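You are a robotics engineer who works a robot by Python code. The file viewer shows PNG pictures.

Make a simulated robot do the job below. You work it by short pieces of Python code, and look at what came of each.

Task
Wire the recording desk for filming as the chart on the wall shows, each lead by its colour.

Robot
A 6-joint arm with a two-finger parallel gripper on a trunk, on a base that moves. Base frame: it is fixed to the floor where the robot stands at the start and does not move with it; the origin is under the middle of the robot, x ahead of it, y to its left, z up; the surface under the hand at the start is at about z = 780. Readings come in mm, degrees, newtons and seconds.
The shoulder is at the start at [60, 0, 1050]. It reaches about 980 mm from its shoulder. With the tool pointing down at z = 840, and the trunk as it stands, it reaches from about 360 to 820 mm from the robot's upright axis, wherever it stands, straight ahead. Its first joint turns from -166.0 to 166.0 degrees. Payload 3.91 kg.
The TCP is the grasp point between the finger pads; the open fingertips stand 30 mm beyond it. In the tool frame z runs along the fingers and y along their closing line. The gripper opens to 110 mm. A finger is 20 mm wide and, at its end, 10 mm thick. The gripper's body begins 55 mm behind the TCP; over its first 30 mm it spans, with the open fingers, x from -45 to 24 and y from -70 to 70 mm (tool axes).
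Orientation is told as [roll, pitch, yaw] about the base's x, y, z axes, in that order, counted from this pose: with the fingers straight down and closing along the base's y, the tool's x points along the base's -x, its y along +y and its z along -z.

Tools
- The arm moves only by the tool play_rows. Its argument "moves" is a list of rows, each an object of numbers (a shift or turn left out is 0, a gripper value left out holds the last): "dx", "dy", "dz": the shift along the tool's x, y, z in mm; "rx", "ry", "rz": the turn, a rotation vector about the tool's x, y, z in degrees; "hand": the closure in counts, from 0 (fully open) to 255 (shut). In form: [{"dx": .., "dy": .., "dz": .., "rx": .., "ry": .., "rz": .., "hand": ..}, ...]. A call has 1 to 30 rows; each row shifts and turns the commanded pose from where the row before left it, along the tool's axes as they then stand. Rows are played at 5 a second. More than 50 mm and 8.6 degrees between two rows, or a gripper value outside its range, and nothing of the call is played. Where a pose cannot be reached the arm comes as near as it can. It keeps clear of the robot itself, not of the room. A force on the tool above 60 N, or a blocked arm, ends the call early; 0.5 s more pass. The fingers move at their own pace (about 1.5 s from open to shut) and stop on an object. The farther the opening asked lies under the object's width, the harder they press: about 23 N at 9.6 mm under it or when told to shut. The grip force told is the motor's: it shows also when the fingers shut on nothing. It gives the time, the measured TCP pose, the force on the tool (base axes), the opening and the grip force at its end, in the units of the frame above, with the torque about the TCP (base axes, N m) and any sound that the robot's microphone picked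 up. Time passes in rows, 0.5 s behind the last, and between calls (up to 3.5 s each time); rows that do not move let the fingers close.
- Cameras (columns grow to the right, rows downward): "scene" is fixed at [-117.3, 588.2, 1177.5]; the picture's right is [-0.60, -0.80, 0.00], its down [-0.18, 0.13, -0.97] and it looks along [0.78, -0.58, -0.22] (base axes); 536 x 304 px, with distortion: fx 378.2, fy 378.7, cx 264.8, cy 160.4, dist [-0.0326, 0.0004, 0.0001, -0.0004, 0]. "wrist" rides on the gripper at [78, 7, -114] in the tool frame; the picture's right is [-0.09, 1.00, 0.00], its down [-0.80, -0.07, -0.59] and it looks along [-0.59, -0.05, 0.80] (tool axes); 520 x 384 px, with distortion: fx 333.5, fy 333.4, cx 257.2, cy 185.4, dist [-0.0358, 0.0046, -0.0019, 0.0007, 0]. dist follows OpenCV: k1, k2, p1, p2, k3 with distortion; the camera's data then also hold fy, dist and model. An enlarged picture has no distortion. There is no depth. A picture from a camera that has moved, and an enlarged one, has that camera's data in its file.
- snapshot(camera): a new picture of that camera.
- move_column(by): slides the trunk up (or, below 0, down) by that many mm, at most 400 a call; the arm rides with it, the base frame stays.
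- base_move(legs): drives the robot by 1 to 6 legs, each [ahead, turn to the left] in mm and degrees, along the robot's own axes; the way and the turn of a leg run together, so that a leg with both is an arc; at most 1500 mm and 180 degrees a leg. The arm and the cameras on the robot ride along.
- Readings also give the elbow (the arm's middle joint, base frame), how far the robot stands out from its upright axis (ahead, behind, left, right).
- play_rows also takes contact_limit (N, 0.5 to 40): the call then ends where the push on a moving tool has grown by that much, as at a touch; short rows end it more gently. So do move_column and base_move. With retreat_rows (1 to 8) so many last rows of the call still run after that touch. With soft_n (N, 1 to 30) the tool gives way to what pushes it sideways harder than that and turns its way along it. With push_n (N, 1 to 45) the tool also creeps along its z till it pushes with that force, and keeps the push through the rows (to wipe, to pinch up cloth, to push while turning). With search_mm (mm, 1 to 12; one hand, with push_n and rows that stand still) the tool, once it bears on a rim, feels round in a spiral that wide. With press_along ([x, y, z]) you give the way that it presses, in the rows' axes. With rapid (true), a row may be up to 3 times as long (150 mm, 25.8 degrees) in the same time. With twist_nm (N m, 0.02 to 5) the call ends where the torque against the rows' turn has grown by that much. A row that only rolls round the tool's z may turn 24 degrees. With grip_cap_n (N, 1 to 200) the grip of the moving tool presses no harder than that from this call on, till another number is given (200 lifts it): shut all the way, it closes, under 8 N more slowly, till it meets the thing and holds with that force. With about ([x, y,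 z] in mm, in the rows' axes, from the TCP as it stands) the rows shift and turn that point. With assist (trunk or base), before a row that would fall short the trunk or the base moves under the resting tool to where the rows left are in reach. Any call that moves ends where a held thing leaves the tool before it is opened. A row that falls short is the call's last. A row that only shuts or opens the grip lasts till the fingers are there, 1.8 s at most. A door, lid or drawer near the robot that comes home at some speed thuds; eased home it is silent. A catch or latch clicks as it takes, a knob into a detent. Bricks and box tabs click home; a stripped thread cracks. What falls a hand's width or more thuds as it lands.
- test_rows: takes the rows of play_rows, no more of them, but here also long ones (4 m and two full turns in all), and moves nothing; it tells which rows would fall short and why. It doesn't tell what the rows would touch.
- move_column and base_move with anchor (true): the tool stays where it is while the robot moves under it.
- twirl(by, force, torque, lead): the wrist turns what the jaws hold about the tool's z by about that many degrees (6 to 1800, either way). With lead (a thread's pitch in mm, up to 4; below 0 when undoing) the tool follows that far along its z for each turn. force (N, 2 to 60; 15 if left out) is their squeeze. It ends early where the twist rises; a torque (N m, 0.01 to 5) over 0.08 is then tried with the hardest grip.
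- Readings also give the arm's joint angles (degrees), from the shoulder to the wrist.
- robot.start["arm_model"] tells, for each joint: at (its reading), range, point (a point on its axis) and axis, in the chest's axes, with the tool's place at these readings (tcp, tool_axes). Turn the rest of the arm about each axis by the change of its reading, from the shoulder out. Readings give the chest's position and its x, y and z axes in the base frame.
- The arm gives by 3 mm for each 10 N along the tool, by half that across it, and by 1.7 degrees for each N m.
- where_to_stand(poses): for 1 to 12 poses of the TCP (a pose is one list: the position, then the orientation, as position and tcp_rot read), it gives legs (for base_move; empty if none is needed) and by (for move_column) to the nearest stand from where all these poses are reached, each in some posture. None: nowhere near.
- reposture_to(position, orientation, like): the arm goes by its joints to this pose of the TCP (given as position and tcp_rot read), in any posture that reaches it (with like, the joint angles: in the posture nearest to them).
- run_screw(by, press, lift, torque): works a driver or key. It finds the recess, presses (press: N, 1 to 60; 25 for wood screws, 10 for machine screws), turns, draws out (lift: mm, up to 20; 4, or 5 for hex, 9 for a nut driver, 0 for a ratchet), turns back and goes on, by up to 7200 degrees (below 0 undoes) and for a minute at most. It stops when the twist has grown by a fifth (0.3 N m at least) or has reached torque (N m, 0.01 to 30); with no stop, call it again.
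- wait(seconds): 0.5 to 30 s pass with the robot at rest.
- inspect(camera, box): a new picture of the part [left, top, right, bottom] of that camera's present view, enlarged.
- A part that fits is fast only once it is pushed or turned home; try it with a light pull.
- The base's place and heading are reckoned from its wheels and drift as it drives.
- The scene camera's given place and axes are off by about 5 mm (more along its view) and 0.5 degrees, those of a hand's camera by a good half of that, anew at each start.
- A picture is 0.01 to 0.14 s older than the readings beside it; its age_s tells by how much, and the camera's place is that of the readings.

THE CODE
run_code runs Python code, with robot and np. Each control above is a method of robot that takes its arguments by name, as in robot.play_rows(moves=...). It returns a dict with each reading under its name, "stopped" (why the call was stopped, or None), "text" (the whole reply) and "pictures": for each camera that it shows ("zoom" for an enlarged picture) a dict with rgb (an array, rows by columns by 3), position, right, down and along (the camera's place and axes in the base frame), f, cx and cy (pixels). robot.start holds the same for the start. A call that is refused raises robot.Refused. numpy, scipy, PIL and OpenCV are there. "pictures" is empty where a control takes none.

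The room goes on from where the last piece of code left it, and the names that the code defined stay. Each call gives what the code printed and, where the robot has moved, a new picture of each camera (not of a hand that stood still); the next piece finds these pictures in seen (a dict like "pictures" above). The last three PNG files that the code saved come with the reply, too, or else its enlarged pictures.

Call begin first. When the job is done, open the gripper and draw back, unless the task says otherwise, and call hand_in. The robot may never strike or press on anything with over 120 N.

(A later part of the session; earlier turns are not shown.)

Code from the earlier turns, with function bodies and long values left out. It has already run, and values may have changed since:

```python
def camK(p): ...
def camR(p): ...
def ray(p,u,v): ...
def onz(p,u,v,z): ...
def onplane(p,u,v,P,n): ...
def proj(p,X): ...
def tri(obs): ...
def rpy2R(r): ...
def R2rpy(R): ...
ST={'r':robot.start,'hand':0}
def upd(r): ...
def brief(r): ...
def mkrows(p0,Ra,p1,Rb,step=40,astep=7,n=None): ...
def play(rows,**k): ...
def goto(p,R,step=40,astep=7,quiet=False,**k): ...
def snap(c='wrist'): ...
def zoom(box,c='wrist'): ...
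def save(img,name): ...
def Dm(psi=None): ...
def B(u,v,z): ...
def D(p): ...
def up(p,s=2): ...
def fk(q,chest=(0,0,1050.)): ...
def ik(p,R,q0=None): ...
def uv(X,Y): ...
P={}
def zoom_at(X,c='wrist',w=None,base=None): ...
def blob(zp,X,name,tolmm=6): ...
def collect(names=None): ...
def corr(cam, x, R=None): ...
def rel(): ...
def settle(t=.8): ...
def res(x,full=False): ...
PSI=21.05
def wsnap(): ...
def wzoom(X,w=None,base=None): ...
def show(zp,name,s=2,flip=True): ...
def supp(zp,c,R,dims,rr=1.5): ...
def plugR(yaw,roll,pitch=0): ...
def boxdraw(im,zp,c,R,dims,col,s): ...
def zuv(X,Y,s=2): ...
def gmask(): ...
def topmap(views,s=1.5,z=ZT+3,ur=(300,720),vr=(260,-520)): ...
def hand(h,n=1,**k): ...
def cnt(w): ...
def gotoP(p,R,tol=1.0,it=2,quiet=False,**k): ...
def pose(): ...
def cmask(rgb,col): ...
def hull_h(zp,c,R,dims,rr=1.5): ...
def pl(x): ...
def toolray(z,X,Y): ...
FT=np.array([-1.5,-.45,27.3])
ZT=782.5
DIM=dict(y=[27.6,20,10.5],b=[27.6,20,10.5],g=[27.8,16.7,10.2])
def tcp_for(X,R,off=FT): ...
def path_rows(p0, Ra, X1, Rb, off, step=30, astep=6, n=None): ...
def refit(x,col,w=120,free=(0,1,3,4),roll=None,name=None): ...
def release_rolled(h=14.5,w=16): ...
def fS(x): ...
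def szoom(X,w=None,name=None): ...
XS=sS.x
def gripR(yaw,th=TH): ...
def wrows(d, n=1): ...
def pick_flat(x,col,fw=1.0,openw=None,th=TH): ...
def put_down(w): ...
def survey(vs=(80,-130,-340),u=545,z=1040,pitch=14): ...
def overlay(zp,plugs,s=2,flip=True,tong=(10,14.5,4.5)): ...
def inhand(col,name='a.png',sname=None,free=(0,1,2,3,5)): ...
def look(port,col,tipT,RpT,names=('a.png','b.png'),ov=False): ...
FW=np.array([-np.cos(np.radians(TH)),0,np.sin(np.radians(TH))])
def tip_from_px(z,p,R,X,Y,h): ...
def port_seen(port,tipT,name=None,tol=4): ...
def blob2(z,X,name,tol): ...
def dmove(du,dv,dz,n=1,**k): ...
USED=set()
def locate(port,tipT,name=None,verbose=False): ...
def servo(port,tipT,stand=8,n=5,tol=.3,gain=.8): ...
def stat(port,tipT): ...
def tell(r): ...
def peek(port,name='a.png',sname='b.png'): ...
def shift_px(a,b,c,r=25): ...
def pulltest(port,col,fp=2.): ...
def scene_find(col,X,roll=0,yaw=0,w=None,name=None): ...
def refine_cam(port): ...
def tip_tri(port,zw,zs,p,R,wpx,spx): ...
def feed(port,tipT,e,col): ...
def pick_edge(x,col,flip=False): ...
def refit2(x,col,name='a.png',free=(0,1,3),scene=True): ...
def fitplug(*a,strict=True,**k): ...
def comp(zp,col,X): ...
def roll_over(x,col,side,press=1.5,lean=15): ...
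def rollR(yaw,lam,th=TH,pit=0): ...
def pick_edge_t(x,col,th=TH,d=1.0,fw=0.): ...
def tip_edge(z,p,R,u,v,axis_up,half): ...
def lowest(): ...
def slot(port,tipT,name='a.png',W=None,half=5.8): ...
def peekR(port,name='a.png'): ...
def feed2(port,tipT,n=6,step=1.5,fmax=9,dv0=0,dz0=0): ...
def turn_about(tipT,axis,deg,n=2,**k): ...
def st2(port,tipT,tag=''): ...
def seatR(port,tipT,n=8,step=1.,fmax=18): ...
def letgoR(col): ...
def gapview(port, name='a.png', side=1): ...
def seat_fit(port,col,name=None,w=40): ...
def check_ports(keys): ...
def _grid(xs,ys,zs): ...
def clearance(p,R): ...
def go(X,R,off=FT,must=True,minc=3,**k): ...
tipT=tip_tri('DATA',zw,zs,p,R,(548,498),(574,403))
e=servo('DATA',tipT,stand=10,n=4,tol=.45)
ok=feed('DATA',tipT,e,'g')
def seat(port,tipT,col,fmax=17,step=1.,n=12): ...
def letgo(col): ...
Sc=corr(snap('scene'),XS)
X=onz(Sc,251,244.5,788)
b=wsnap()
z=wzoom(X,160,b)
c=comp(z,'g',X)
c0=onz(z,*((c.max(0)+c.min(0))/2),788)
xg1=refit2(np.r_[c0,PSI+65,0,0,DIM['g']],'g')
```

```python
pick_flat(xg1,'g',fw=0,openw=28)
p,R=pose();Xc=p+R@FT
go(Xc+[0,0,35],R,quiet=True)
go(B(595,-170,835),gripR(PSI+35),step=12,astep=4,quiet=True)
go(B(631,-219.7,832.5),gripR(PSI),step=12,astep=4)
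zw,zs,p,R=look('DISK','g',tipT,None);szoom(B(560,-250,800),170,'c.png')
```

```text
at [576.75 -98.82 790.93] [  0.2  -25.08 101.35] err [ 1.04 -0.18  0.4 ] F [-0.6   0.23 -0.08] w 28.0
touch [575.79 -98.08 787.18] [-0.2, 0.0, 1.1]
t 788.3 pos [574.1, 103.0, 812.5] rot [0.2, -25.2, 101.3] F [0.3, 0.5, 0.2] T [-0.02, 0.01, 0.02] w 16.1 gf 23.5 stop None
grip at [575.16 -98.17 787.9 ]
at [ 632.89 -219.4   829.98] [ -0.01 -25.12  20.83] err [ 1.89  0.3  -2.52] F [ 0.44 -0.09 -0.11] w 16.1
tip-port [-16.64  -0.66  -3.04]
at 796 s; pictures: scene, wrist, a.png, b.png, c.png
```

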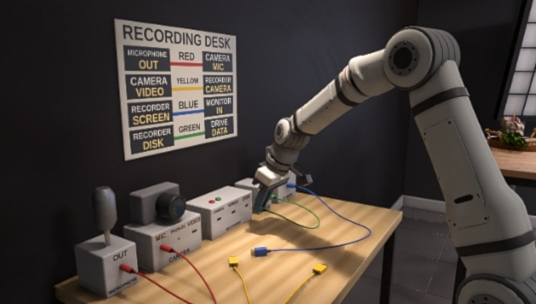

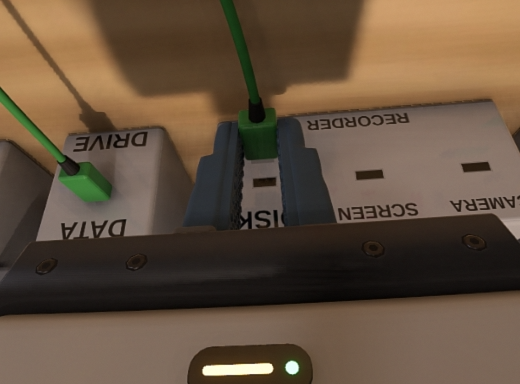

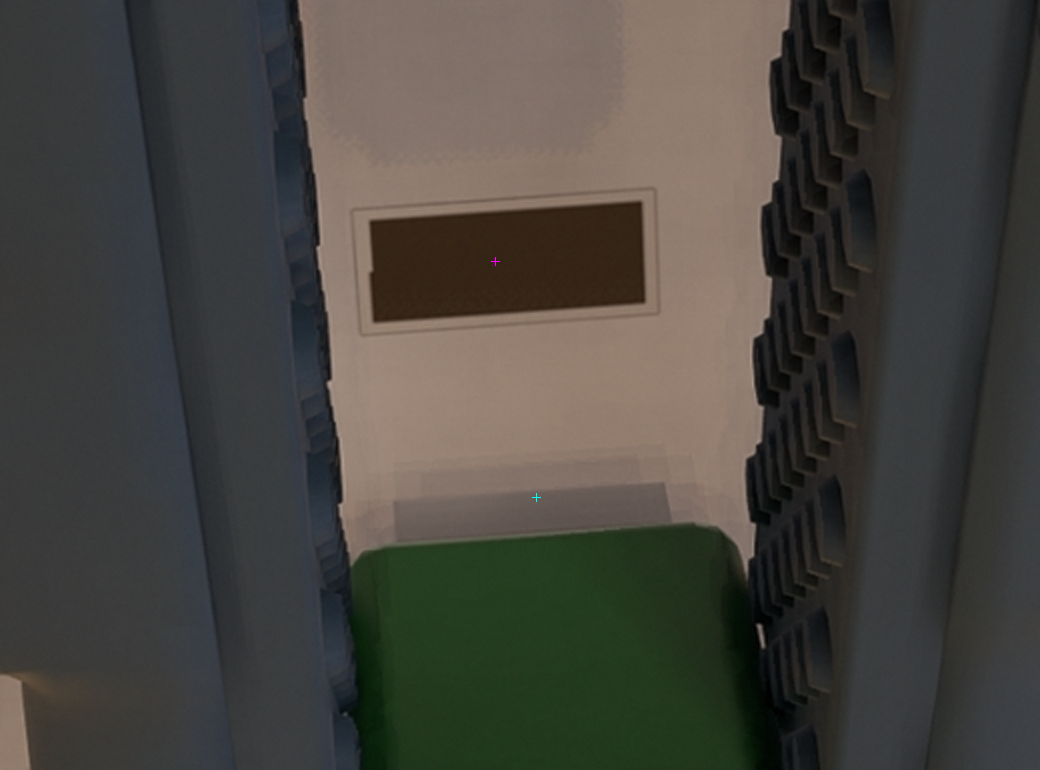

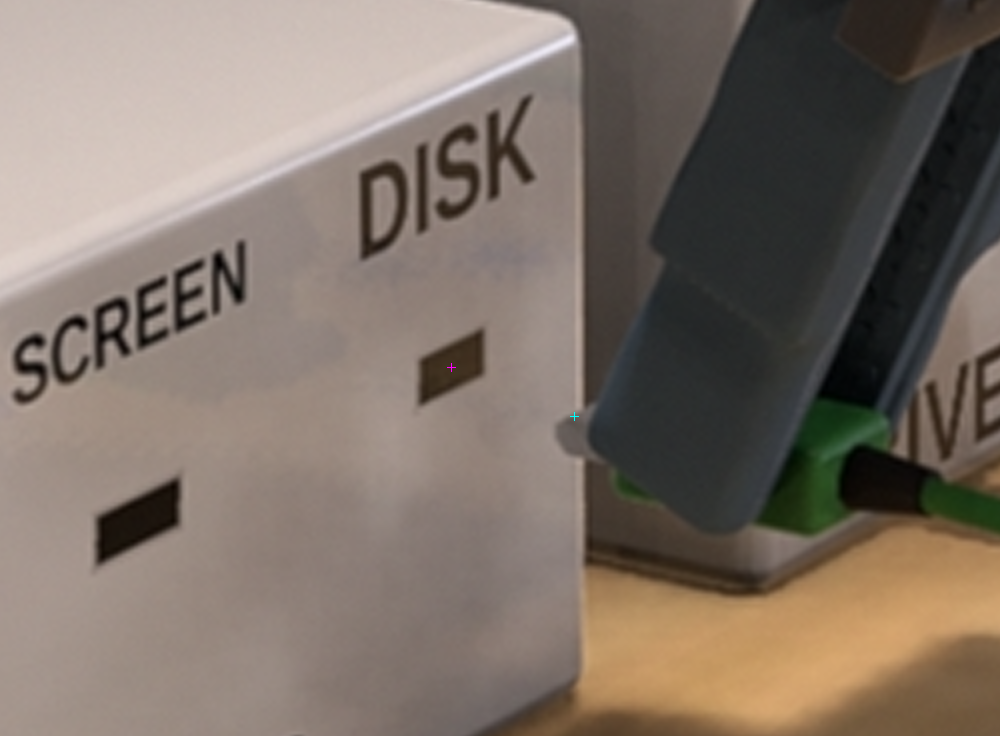

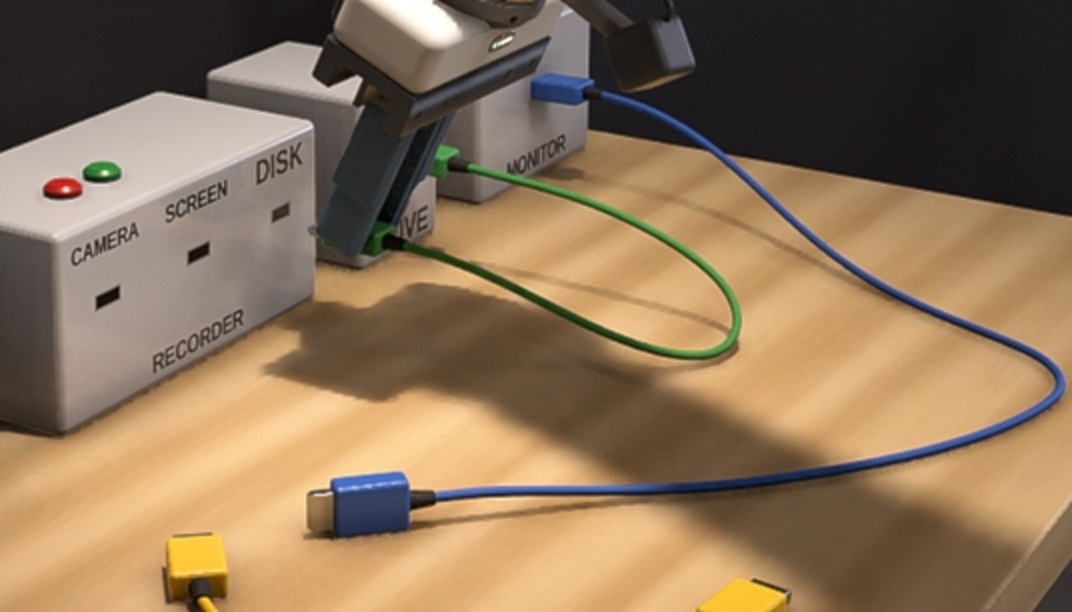

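```python
tipT=tip_tri('DISK',zw,zs,p,R,(531,516),(580,420))
e=servo('DISK',tipT,stand=10,n=5,tol=.45)
if np.hypot(e[1],e[2])<.8:
    ok=feed('DISK',tipT,e,'g');print(ok);peek('DISK')
```

```text
tip [-20.32  -0.56  37.46] fw 21.35 up -1.25 miss [0.08, 0.08] ['DISK', 'CAMERA', 'SCREEN'] port-tip [18.17 -0.25  2.91]
port-tip [18.23 -0.23  2.89] ['DISK', 'CAMERA', 'SCREEN']
port-tip [11.    0.66 -0.05] ['DISK', 'CAMERA', 'SCREEN']
port-tip [10.41 -0.72 -0.74] ['DISK', 'CAMERA', 'SCREEN']
port-tip [10.29  0.74  0.03] ['DISK', 'CAMERA', 'SCREEN']
port-tip [10.3   0.7   0.07] ['DISK', 'CAMERA', 'SCREEN']
port-tip [10.85 -0.94 -0.22] ['DISK', 'CAMERA', 'SCREEN']
at 802 s; pictures: scene, wrist, a.png
```

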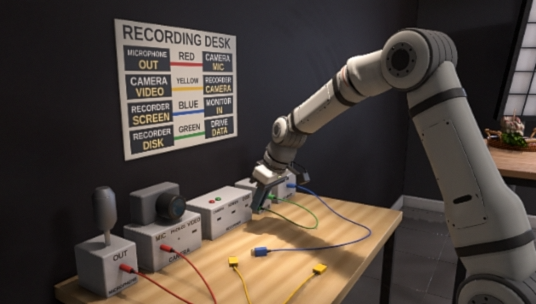

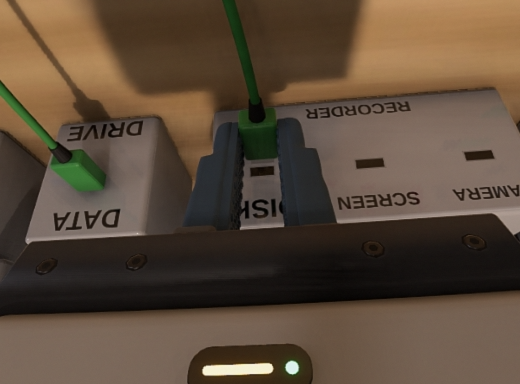

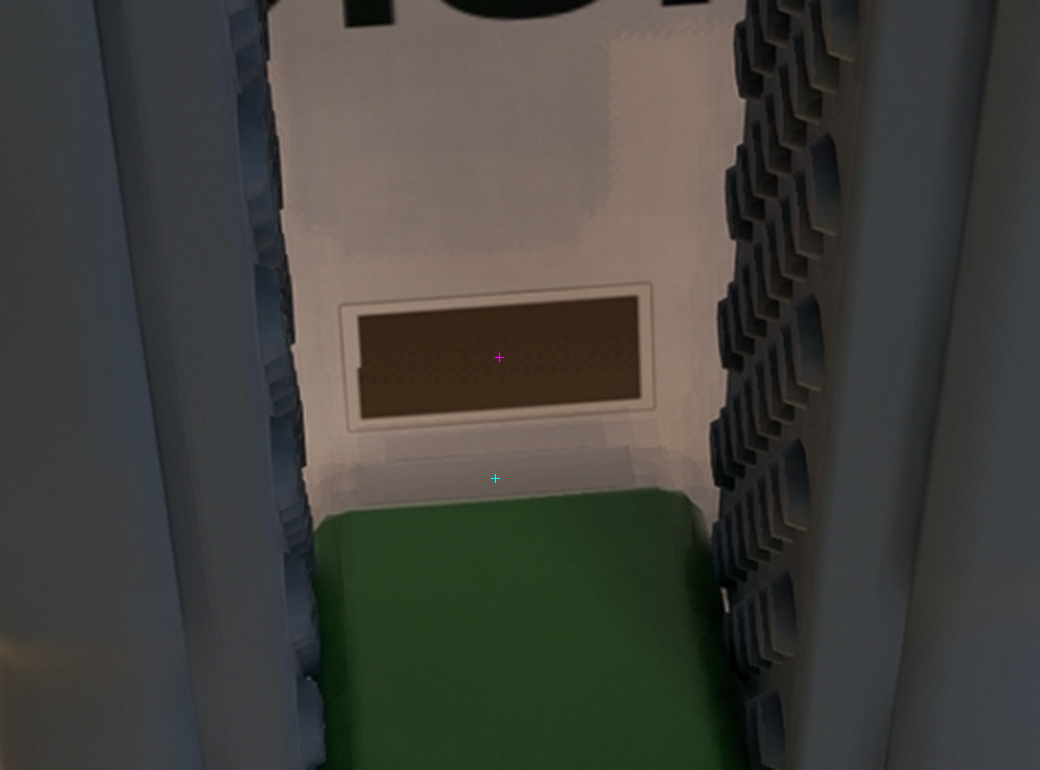

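```python
ok=feed('DISK',tipT,e,'g');print(ok);peek('DISK',sname=None)
p,R=pose();d=D(p+R@tipT-P['DISK'])
if ok and d[0]>2.5: seat('DISK',tipT,'g',fmax=16)
```

```text
F [-2.36 -1.24  0.28] tip [1.11 1.   1.37] None
F [-6.1  -0.42  0.02] tip [ 3.16 -0.19  0.83] None
F [-6.37  0.06 -1.5 ] tip [3.14 0.24 0.05] None
F [-9.83  0.6   0.03] tip [5.23 0.45 0.14] None
True
F [-8.51 -0.71  0.47] T [-0.05  0.2  -0.03] plug advance 1.96 device 0.0
F [-7.59  0.35  0.36] T [-0.01  0.22  0.01] plug advance 2.7 device 0.0
F [-8.26 -0.57 -0.92] T [-0.    0.24 -0.02] plug advance 4.18 device 0.0
F [-9.66  0.38 -0.85] T [-0.01  0.28  0.02] plug advance 4.2 device 0.0
F [-11.54  -1.07  -0.84] T [-0.03  0.27  0.05] plug advance 4.22 device 0.0
F [-15.8    0.05  -1.15] T [0.   0.4  0.05] plug advance 4.26 device 0.0
F [-17.95  -1.16   0.45] T [-0.04  0.45  0.05] plug advance 4.26 device -0.16
   tip-port [9.56 0.6  0.12] F [-17.52  -1.41   0.29] T [-0.17, 0.39, 0.05] w 16.1
at 820 s; pictures: scene, wrist, a.png, b.png
```

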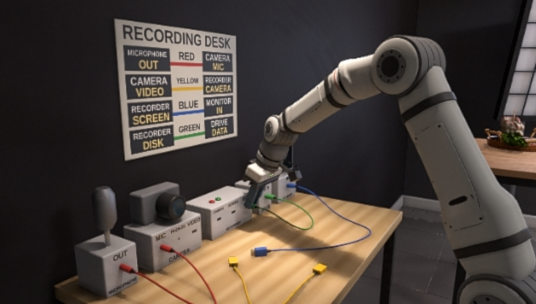

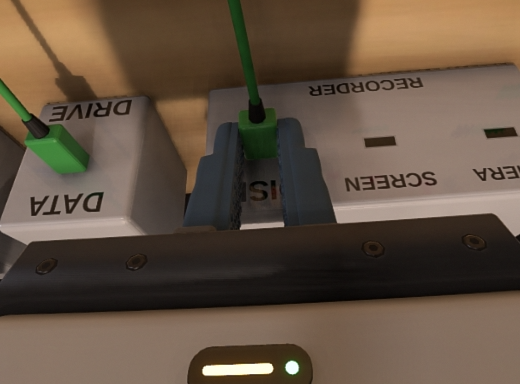

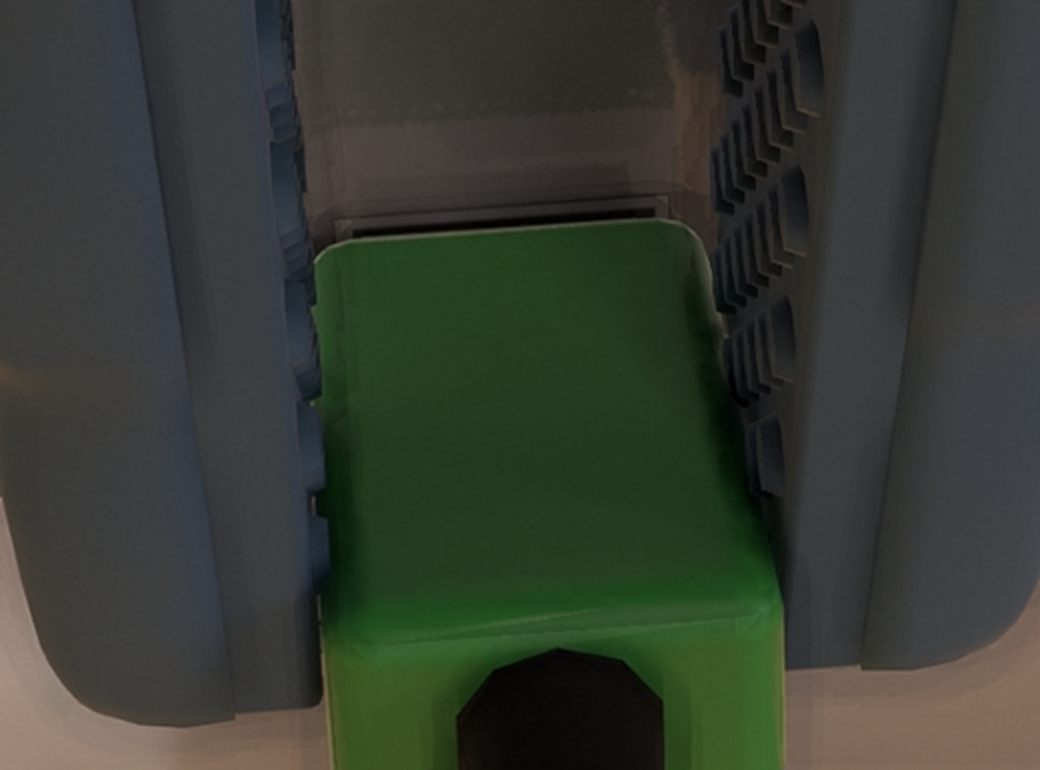

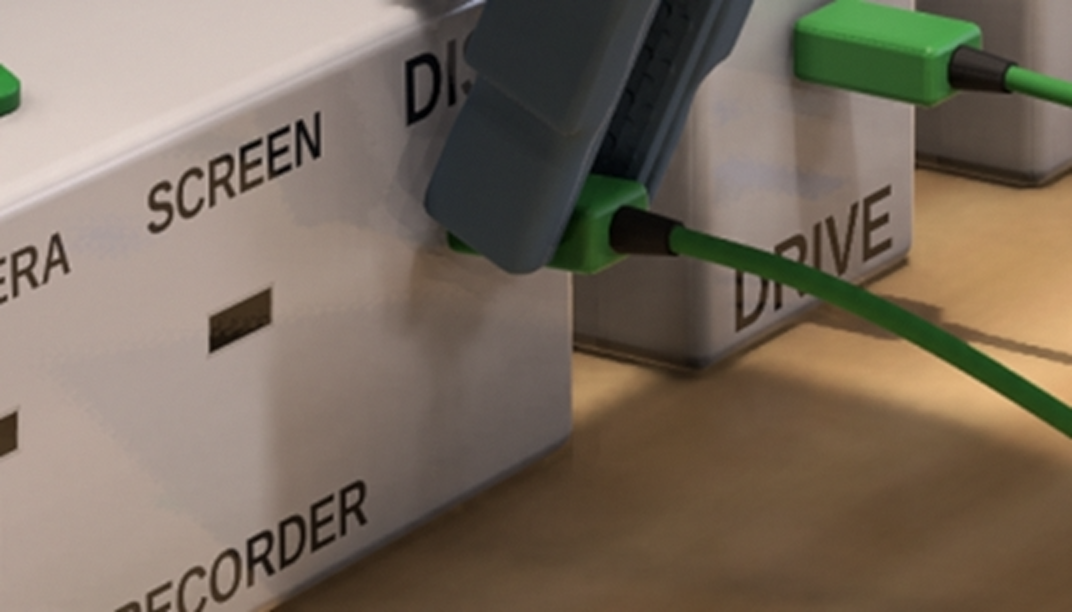

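```python
letgo('g');USED.add('DISK')
go(B(540,-100,900),[0,0,PSI+40],quiet=True)
seat_fit('DISK','g','b.png')
hand(cnt(45))
go(B(530,-72,835),[0,0,PSI+45],quiet=True)
xb1=refit(np.r_[B(530,-71,792),PSI+45,90,0,DIM['b']],'b',roll=90,free=(0,1,3,4),name='a.png')
sv=survey((60,),u=540,z=1020);save(topmap(sv)[:,:600],'c.png')
```

```text
before opening [-6.53 -0.39  0.26]
DISK body offset from flush [-0.09  0.    0.35] e 0.12
plug [529.86 -71.07 792.2 ] yaw 67.1 (desk 46.0 ) roll 88.5 pitch 0.0 e 0.08
at 834 s; pictures: scene, wrist, b.png, a.png, c.png
```

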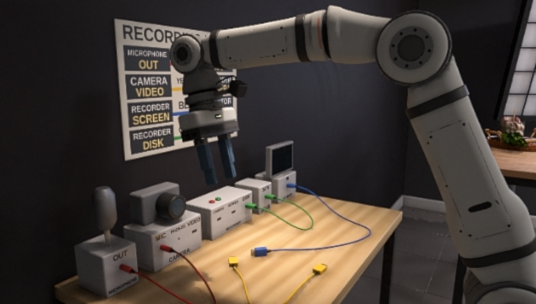

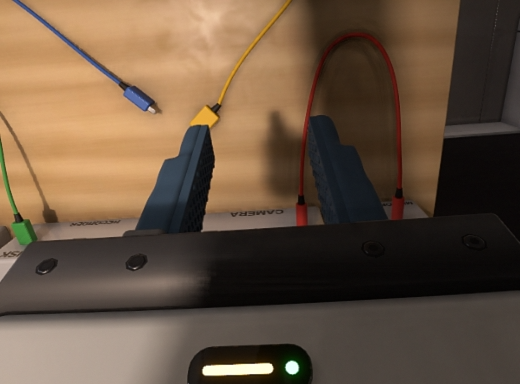

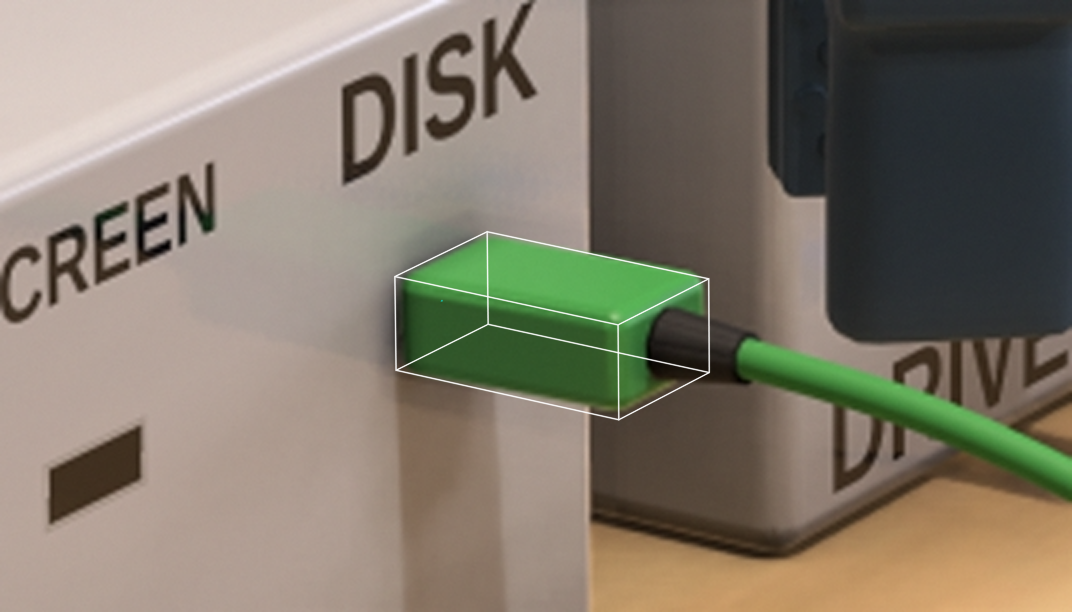

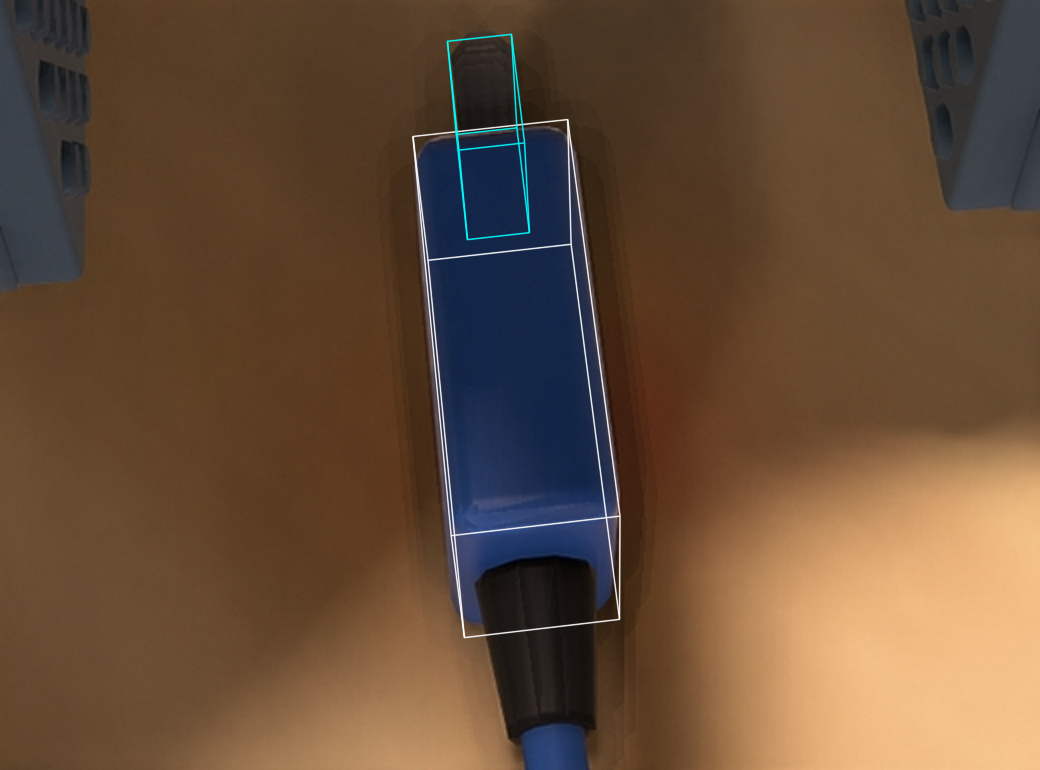

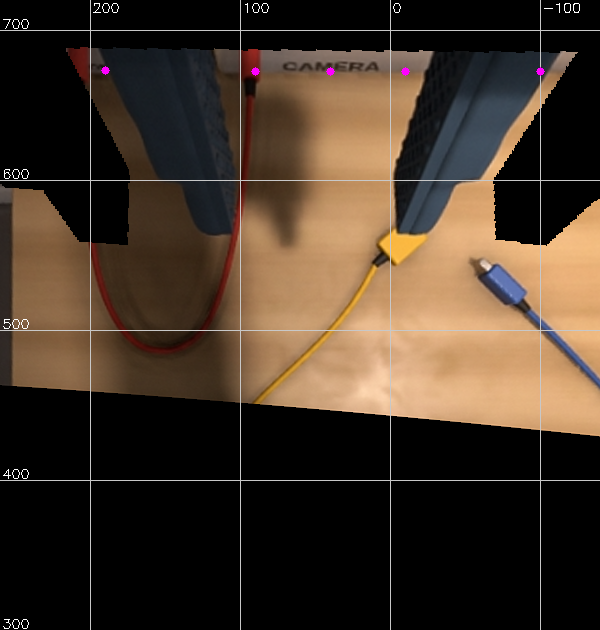

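```python
go(B(530,-72,880),[0,0,xb1[3]],quiet=True)
go(B(530,-72,832),[0,0,xb1[3]],quiet=True)
xb1=refit(xb1,'b',roll=90,free=(0,1,3))
pick_edge(xb1,'b')
Xp=B(530,-75,803)
go(Xp,[0,0,PSI+32],quiet=True)
go(Xp,[55,0,PSI+32],contact_limit=4)
release_rolled(h=15)
szoom(B(530,-90,800),90,'b.png')
go(B(525,-80,880),[0,0,PSI+35],quiet=True)
```

```text
plug [530.79 -71.34 792.2 ] yaw 66.9 (desk 45.8 ) roll 90.0 pitch 0.0 e 0.06
at [530.85 -72.06 791.17] [-0.12 -0.24 66.69] err [ 0.07 -0.71 -0.73] F [ 0.16  0.05 -0.45] w 26.1
t 844.7 pos [521.0, 122.6, 818.6] rot [0.0, 0.3, 66.7] F [-0.3, -0.6, 0.0] T [-0.02, -0.05, 0.03] w 10.0 gf 22.9 stop None
at [531.88 -74.93 803.42] [54.92 -0.02 53.04] err [1.88 0.07 0.42] F [ 0.36 -0.42 -0.4 ] w 10.0
at [531.35 -73.64 798.27] [54.96 -0.   53.06] err [-0.54  1.29  0.77] F [-0.32 -0.44 -0.5 ] w 10.0
t 853.0 pos [569.7, 82.8, 838.9] rot [54.9, 0.1, 53.0] F [-0.3, -0.3, 0.7] T [-0.01, 0.01, -0.02] w 15.9 gf 0.0 stop None
at 858 s; pictures: scene, wrist, b.png
```

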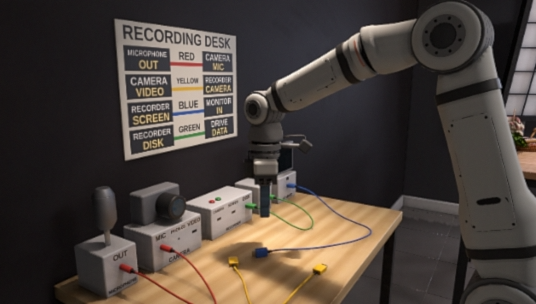

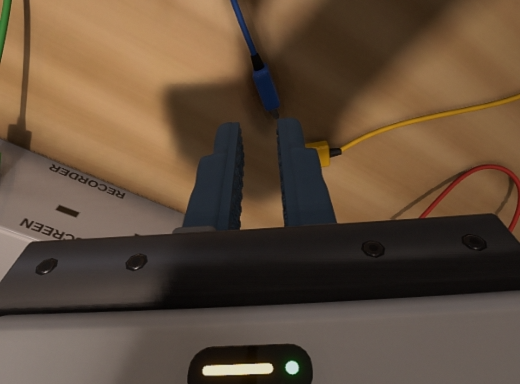

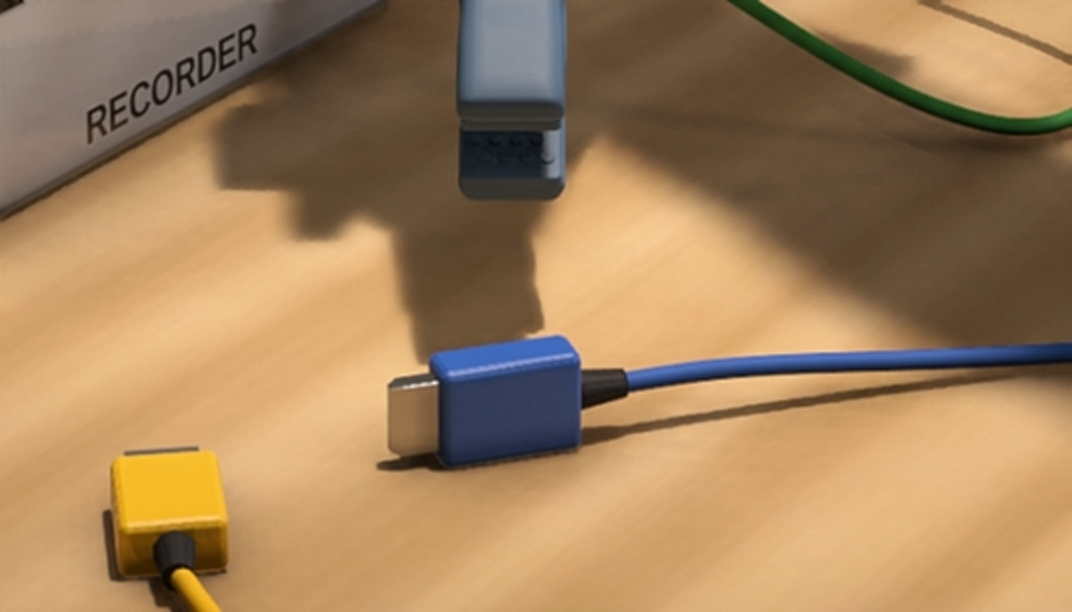

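```python
hand(cnt(45))
go(B(526,-76,828),gripR(PSI+48),quiet=True)
b=wsnap();X=B(528,-72,792);z=wzoom(X,160,b);c=comp(z,'b',X);c0=onz(z,*((c.max(0)+c.min(0))/2),792)
xb1=refit(np.r_[c0,PSI+48,90,0,DIM['b']],'b',roll=90,free=(0,1,3))
pick_edge_t(xb1,'b')
p,R=pose();hax=ZT+9.7-(p+R@FT)[2];print('axis above fingertip',hax)
go(p+R@FT+[0,0,35],R,quiet=True)
go(B(622,-158,835),gripR(PSI),step=12,astep=4)
tipT=FT+22.5*FW+np.array([0,-.3,0])
zw,zs,p,R=look('SCREEN','b',tipT,None)
```

```text
plug [527.59 -69.37 792.2 ] yaw 70.8 (desk 49.8 ) roll 90.0 pitch 0.0 e 0.19
at [528.17 -69.17 793.51] [ -0.09 -24.93  70.97] err [0.59 0.2  0.31] F [ 0.27 -0.14 -0.05] w 26.0
t 868.4 pos [512.9, 113.3, 817.9] rot [0.0, -24.9, 70.9] F [-0.6, -0.9, -0.2] T [0.01, -0.01, 0.03] w 10.1 gf 22.8 stop None
axis above fingertip -2.209626333957317
at [ 621.76 -157.58  835.01] [ -0.04 -24.95  21.3 ] err [-0.24  0.42  0.01] F [-0.26 -0.1  -0.35] w 10.1
tip-port [-29.28   1.61   3.2 ]
at 873 s; pictures: scene, wrist, a.png, b.png
```

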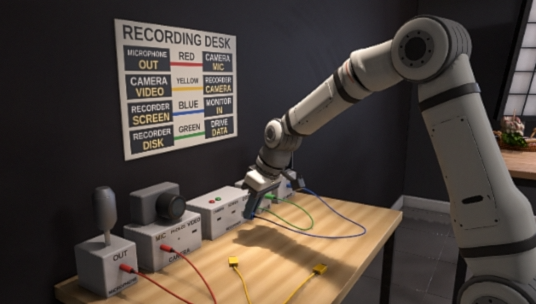

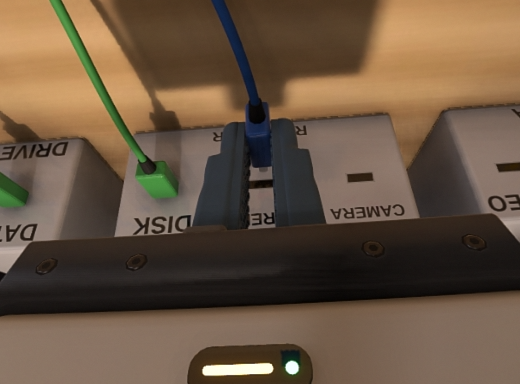

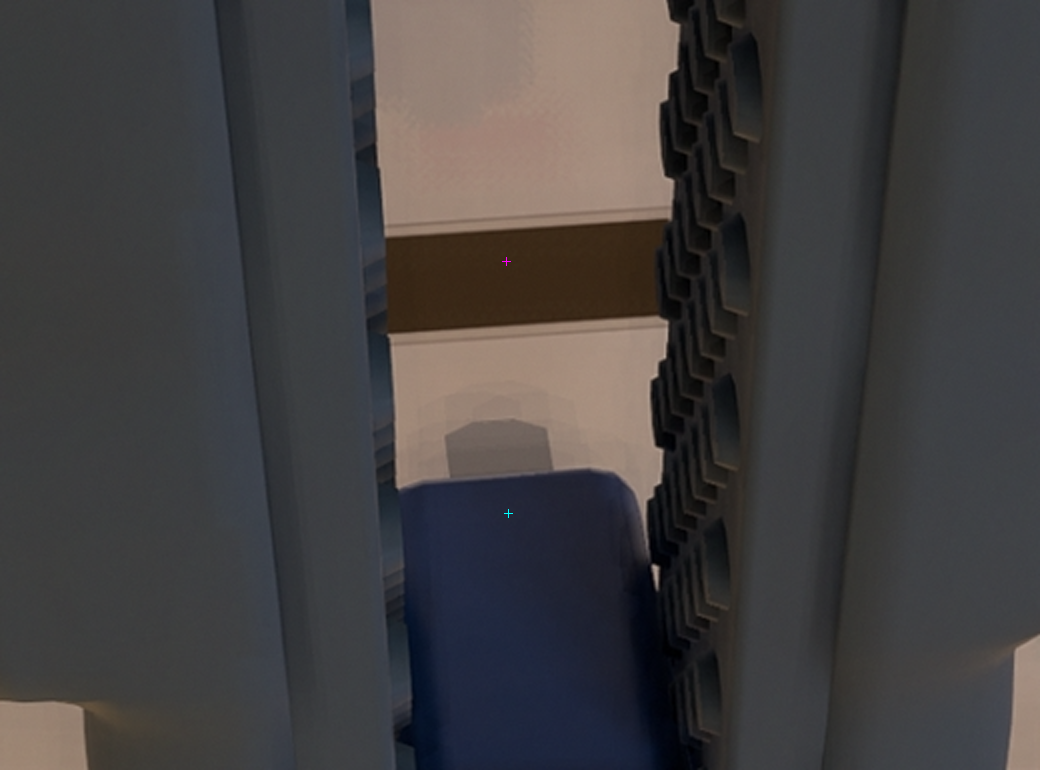

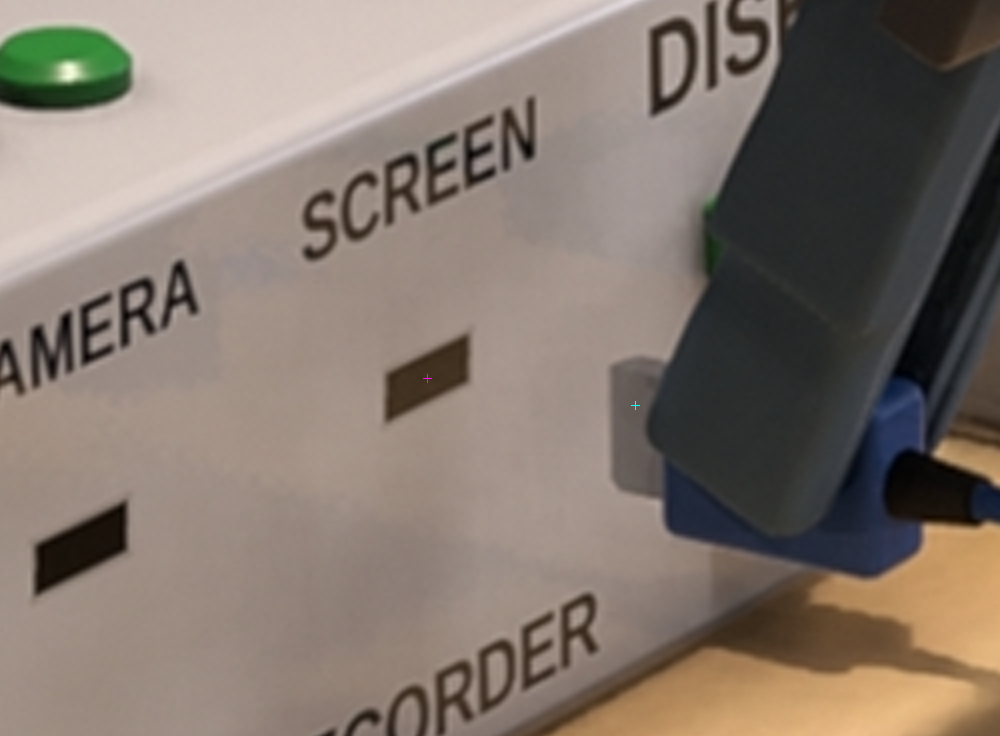

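```python
tipT=tip_tri('SCREEN',zw,zs,p,R,(504,528),(617,422))
go(B(615,-160,878),gripR(PSI),quiet=True)
q=ST['r']['joint angles']
for lam in range(0,-91,-10):
    Rr=rollR(PSI,lam);q,e_=ik(tcp_for(B(615,-160,878),Rr),Rr,q);print(lam,q,round(e_,2))
```

```text
tip [-22.58  -0.61  39.9 ] fw 24.43 up -2.51 miss [0.41, 0.41] ['CAMERA'] port-tip [27.01 -2.07 -1.44]
0 [ -4.34  14.37   0.   103.7   11.27  38.41 -24.09] 0.0
-10 [ -8.59  13.34   0.   105.67  -6.32  34.58 -10.31] 0.0
-20 [-12.85  13.06   0.   107.65 -26.43  33.63   6.16] 0.0
-30 [-16.93  13.58   0.   109.59 -45.9   35.94  22.17] 0.0
-40 [-20.65  14.9    0.   111.43 -62.12  40.96  35.04] 0.0
-50 [-23.86  16.99   0.   113.1  -74.66  47.77  44.32] 0.0
-60 [-26.46  19.76   0.   114.56 -84.3   55.61  50.72] 0.0
-70 [-28.35  23.14   0.   115.76 -91.95  64.02  55.04] 0.0
-80 [-29.5   26.99   0.   116.67 -98.3   72.73  57.84] 0.0
-90 [ -29.88   31.19    0.    117.24 -103.87   81.61   59.45] 0.0
at 875 s; pictures: scene, wrist, 2438_zoom.png, 2439_zoom.png
```

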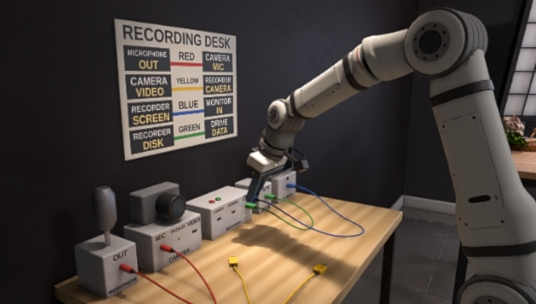

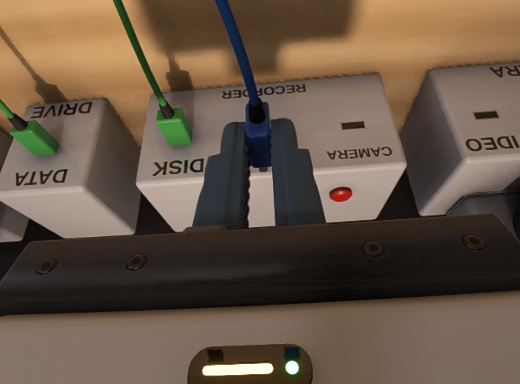

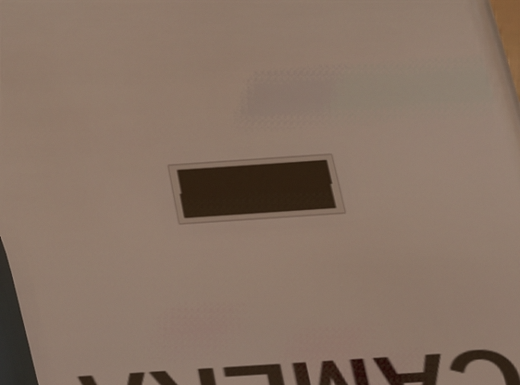

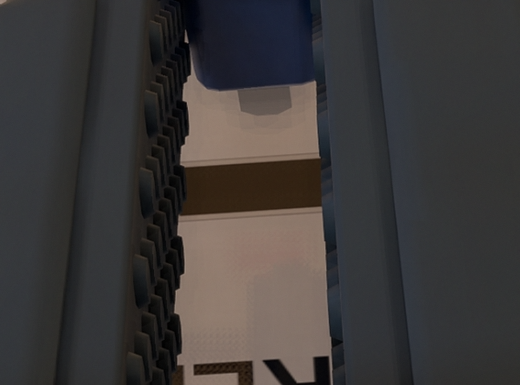

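```python
tipT=tipT+np.array([.57,0,-.82])*1.3
RI=rollR(PSI,-85,pit=2)
go(B(618,-160,878),RI,astep=4,contact_limit=5)
go(P['SCREEN']+B(-24,0,12),RI,off=tipT,step=6,contact_limit=3);print(lowest())
szoom(B(570,10,820),150,'b.png')
```

```text
at [ 619.26 -158.91  878.07] [-84.55  -0.1   45.72] err [1.26 1.09 0.07] F [-0.38  0.23  0.14] w 10.1
at [ 647.84 -161.02  844.26] [-84.47  -0.49  46.23] err [-0.63 -0.84  0.16] F [ 0.59 -0.14 -0.01] w 10.1
[15.3, 15.7, 17.0]
at 882 s; pictures: scene, wrist, b.png
```

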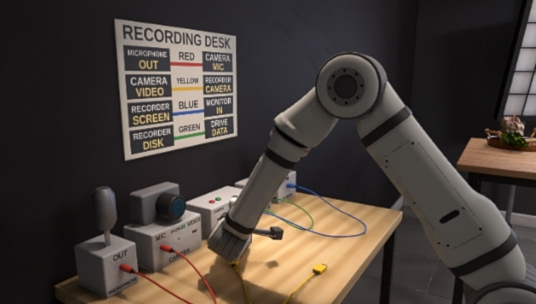

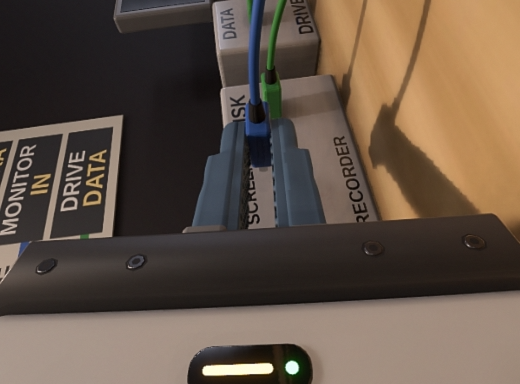

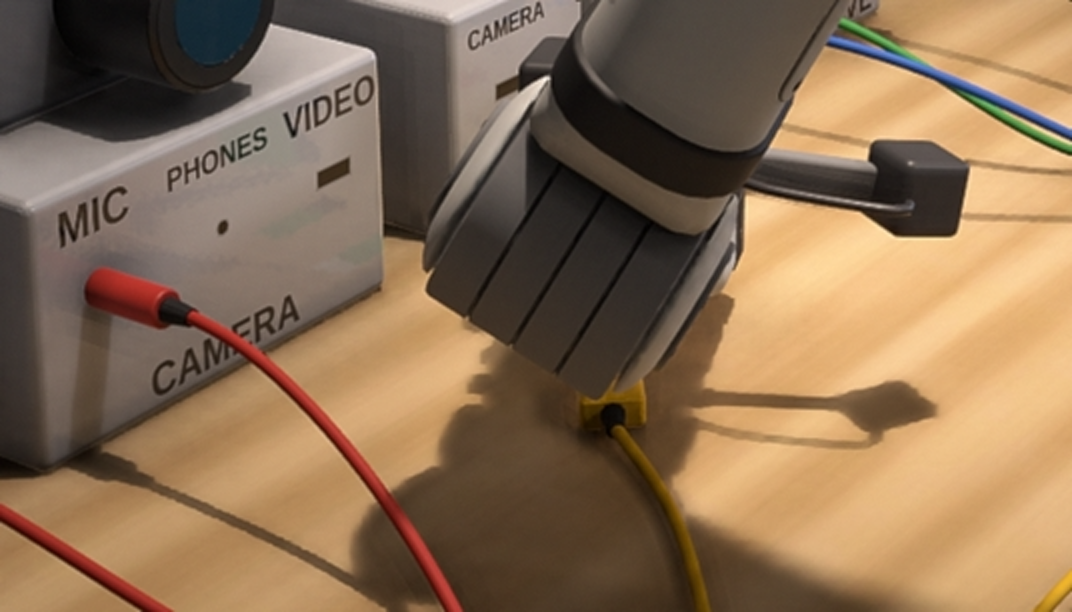

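```python
import inspect as _i
print(lowest(), R2rpy(pose()[1]))
go(P['SCREEN']-B(24,0,0),RI,off=tipT,step=4,contact_limit=3)
st2('SCREEN',tipT)
e=slot('SCREEN',tipT,W=15.1)
szoom(P['SCREEN']-B(20,0,0),120,'b.png')
```

```text
[15.3, 15.7, 17.0] [-84.47  -0.49  46.23]
at [ 648.6  -160.04  832.68] [-84.6    0.13  45.78] err [0.12 0.15 0.58] F [0.06 0.49 0.09] w 10.1
 F [ 0.11  0.06 -0.16] T [-0.    0.02 -0.01] tip [-23.92   0.06   0.58] rpy [-84.6    0.13  45.73] low [4.0, 3.9, 5.6] w 10.1
slot v -4.95 10.05 z -2.75 2.9 port-tip [23.65  2.08 -0.88]
at 885 s; pictures: scene, wrist, a.png, b.png
```

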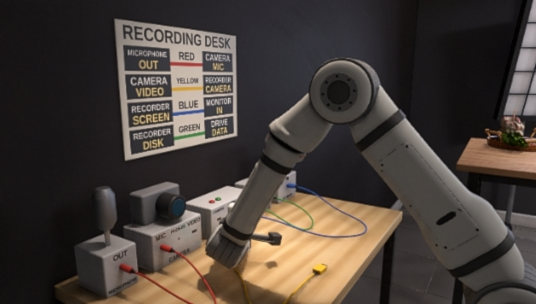

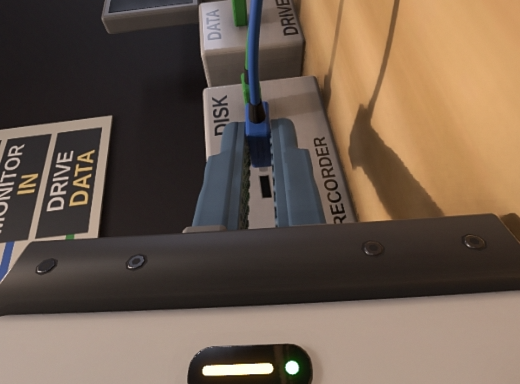

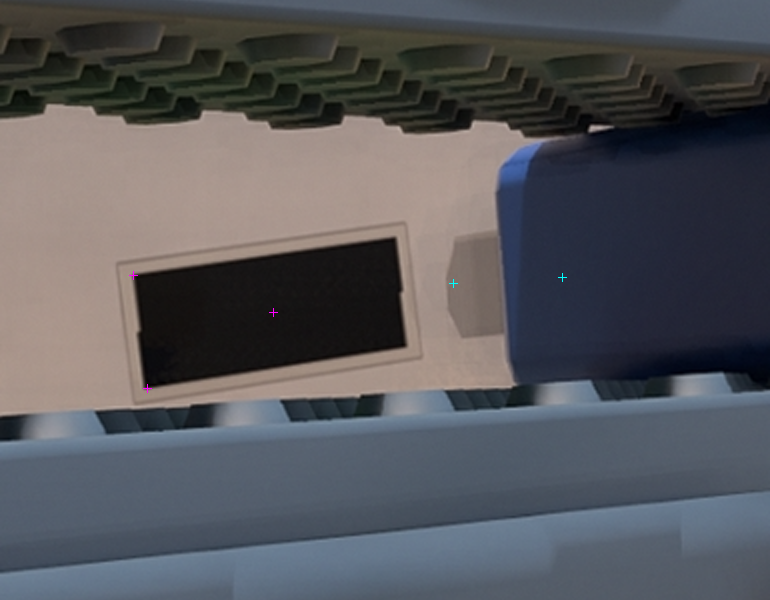

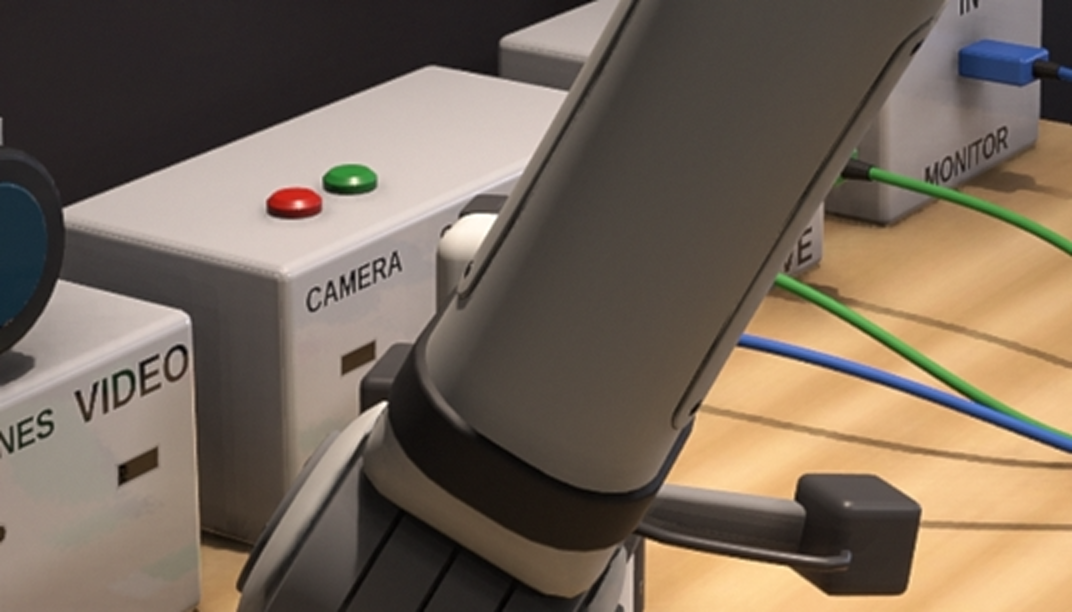

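```python
dmove(11,e[1]*.7,e[2]*.5,4,contact_limit=3);st2('SCREEN',tipT)
e=slot('SCREEN',tipT,W=15.1,name='a.png')
dmove(e[0]-6,e[1]*.7,e[2]*.6,4,contact_limit=3);st2('SCREEN',tipT)
e=slot('SCREEN',tipT,W=15.1,name='b.png')
```

```text
F [ 0.02  0.09 -0.04] T [ 0.01 -0.01  0.  ] tip [-12.9    2.61  -0.44] rpy [-84.57   0.07  45.79] low [3.0, 2.9, 4.6] w 10.1
slot v 0.85 9.05 z -3.55 2.1 port-tip [12.96 -1.02 -0.34]
 F [ 0.09 -0.18 -0.34] T [-0.02  0.02  0.02] tip [-4.94  1.71  0.17] rpy [-84.57   0.07  45.68] low [3.6, 3.5, 5.2] w 10.1
slot v 4.0 8.7 z -2.75 2.8 port-tip [ 5.43  0.02 -0.7 ]
at 889 s; pictures: scene, wrist, a.png, b.png
```

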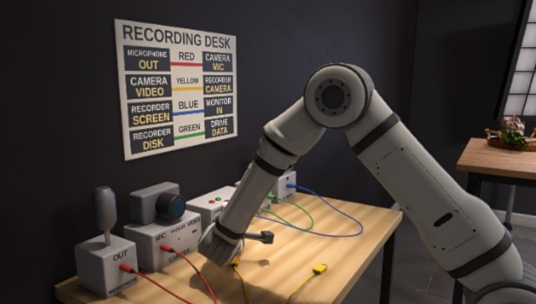

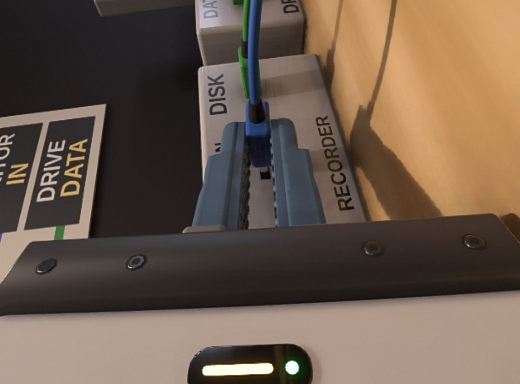

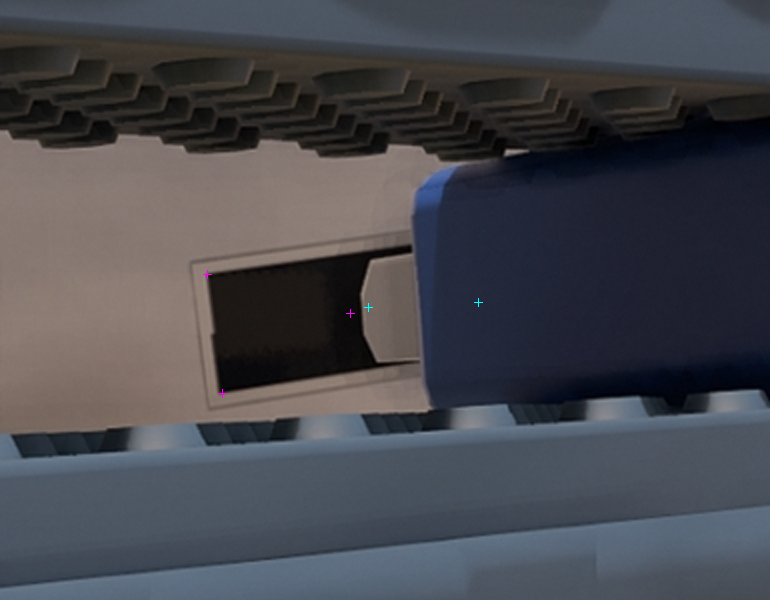

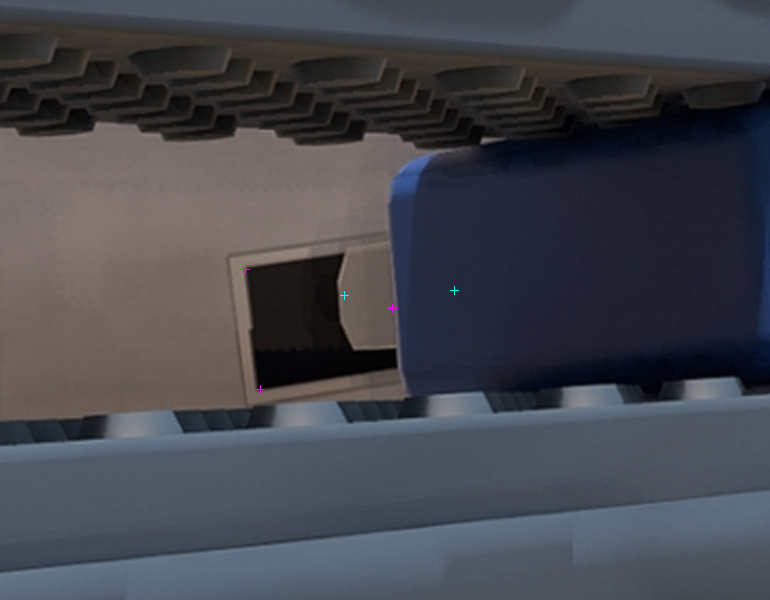

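```python
dmove(0,0,-.8,2,contact_limit=3);st2('SCREEN',tipT)
turn_about(tipT,B(1,0,0),-1,contact_limit=3);st2('SCREEN',tipT)
e=slot('SCREEN',tipT,W=15.1,name='b.png')
```

```text
F [0.06 0.07 0.  ] T [ 0.02 -0.01  0.  ] tip [-5.45  2.73 -1.48] rpy [-84.57   0.09  45.68] low [2.0, 1.9, 3.6] w 10.1
 F [-0.28 -0.22  0.06] T [-0.03 -0.02 -0.02] tip [-5.87  2.21 -1.8 ] rpy [-85.59   0.41  45.73] low [0.1, -0.3, 1.4] w 10.1
slot v 4.3 9.55 z -3.4 2.2 port-tip [6.15 0.12 0.17]
at 891 s; pictures: scene, wrist, b.png
```

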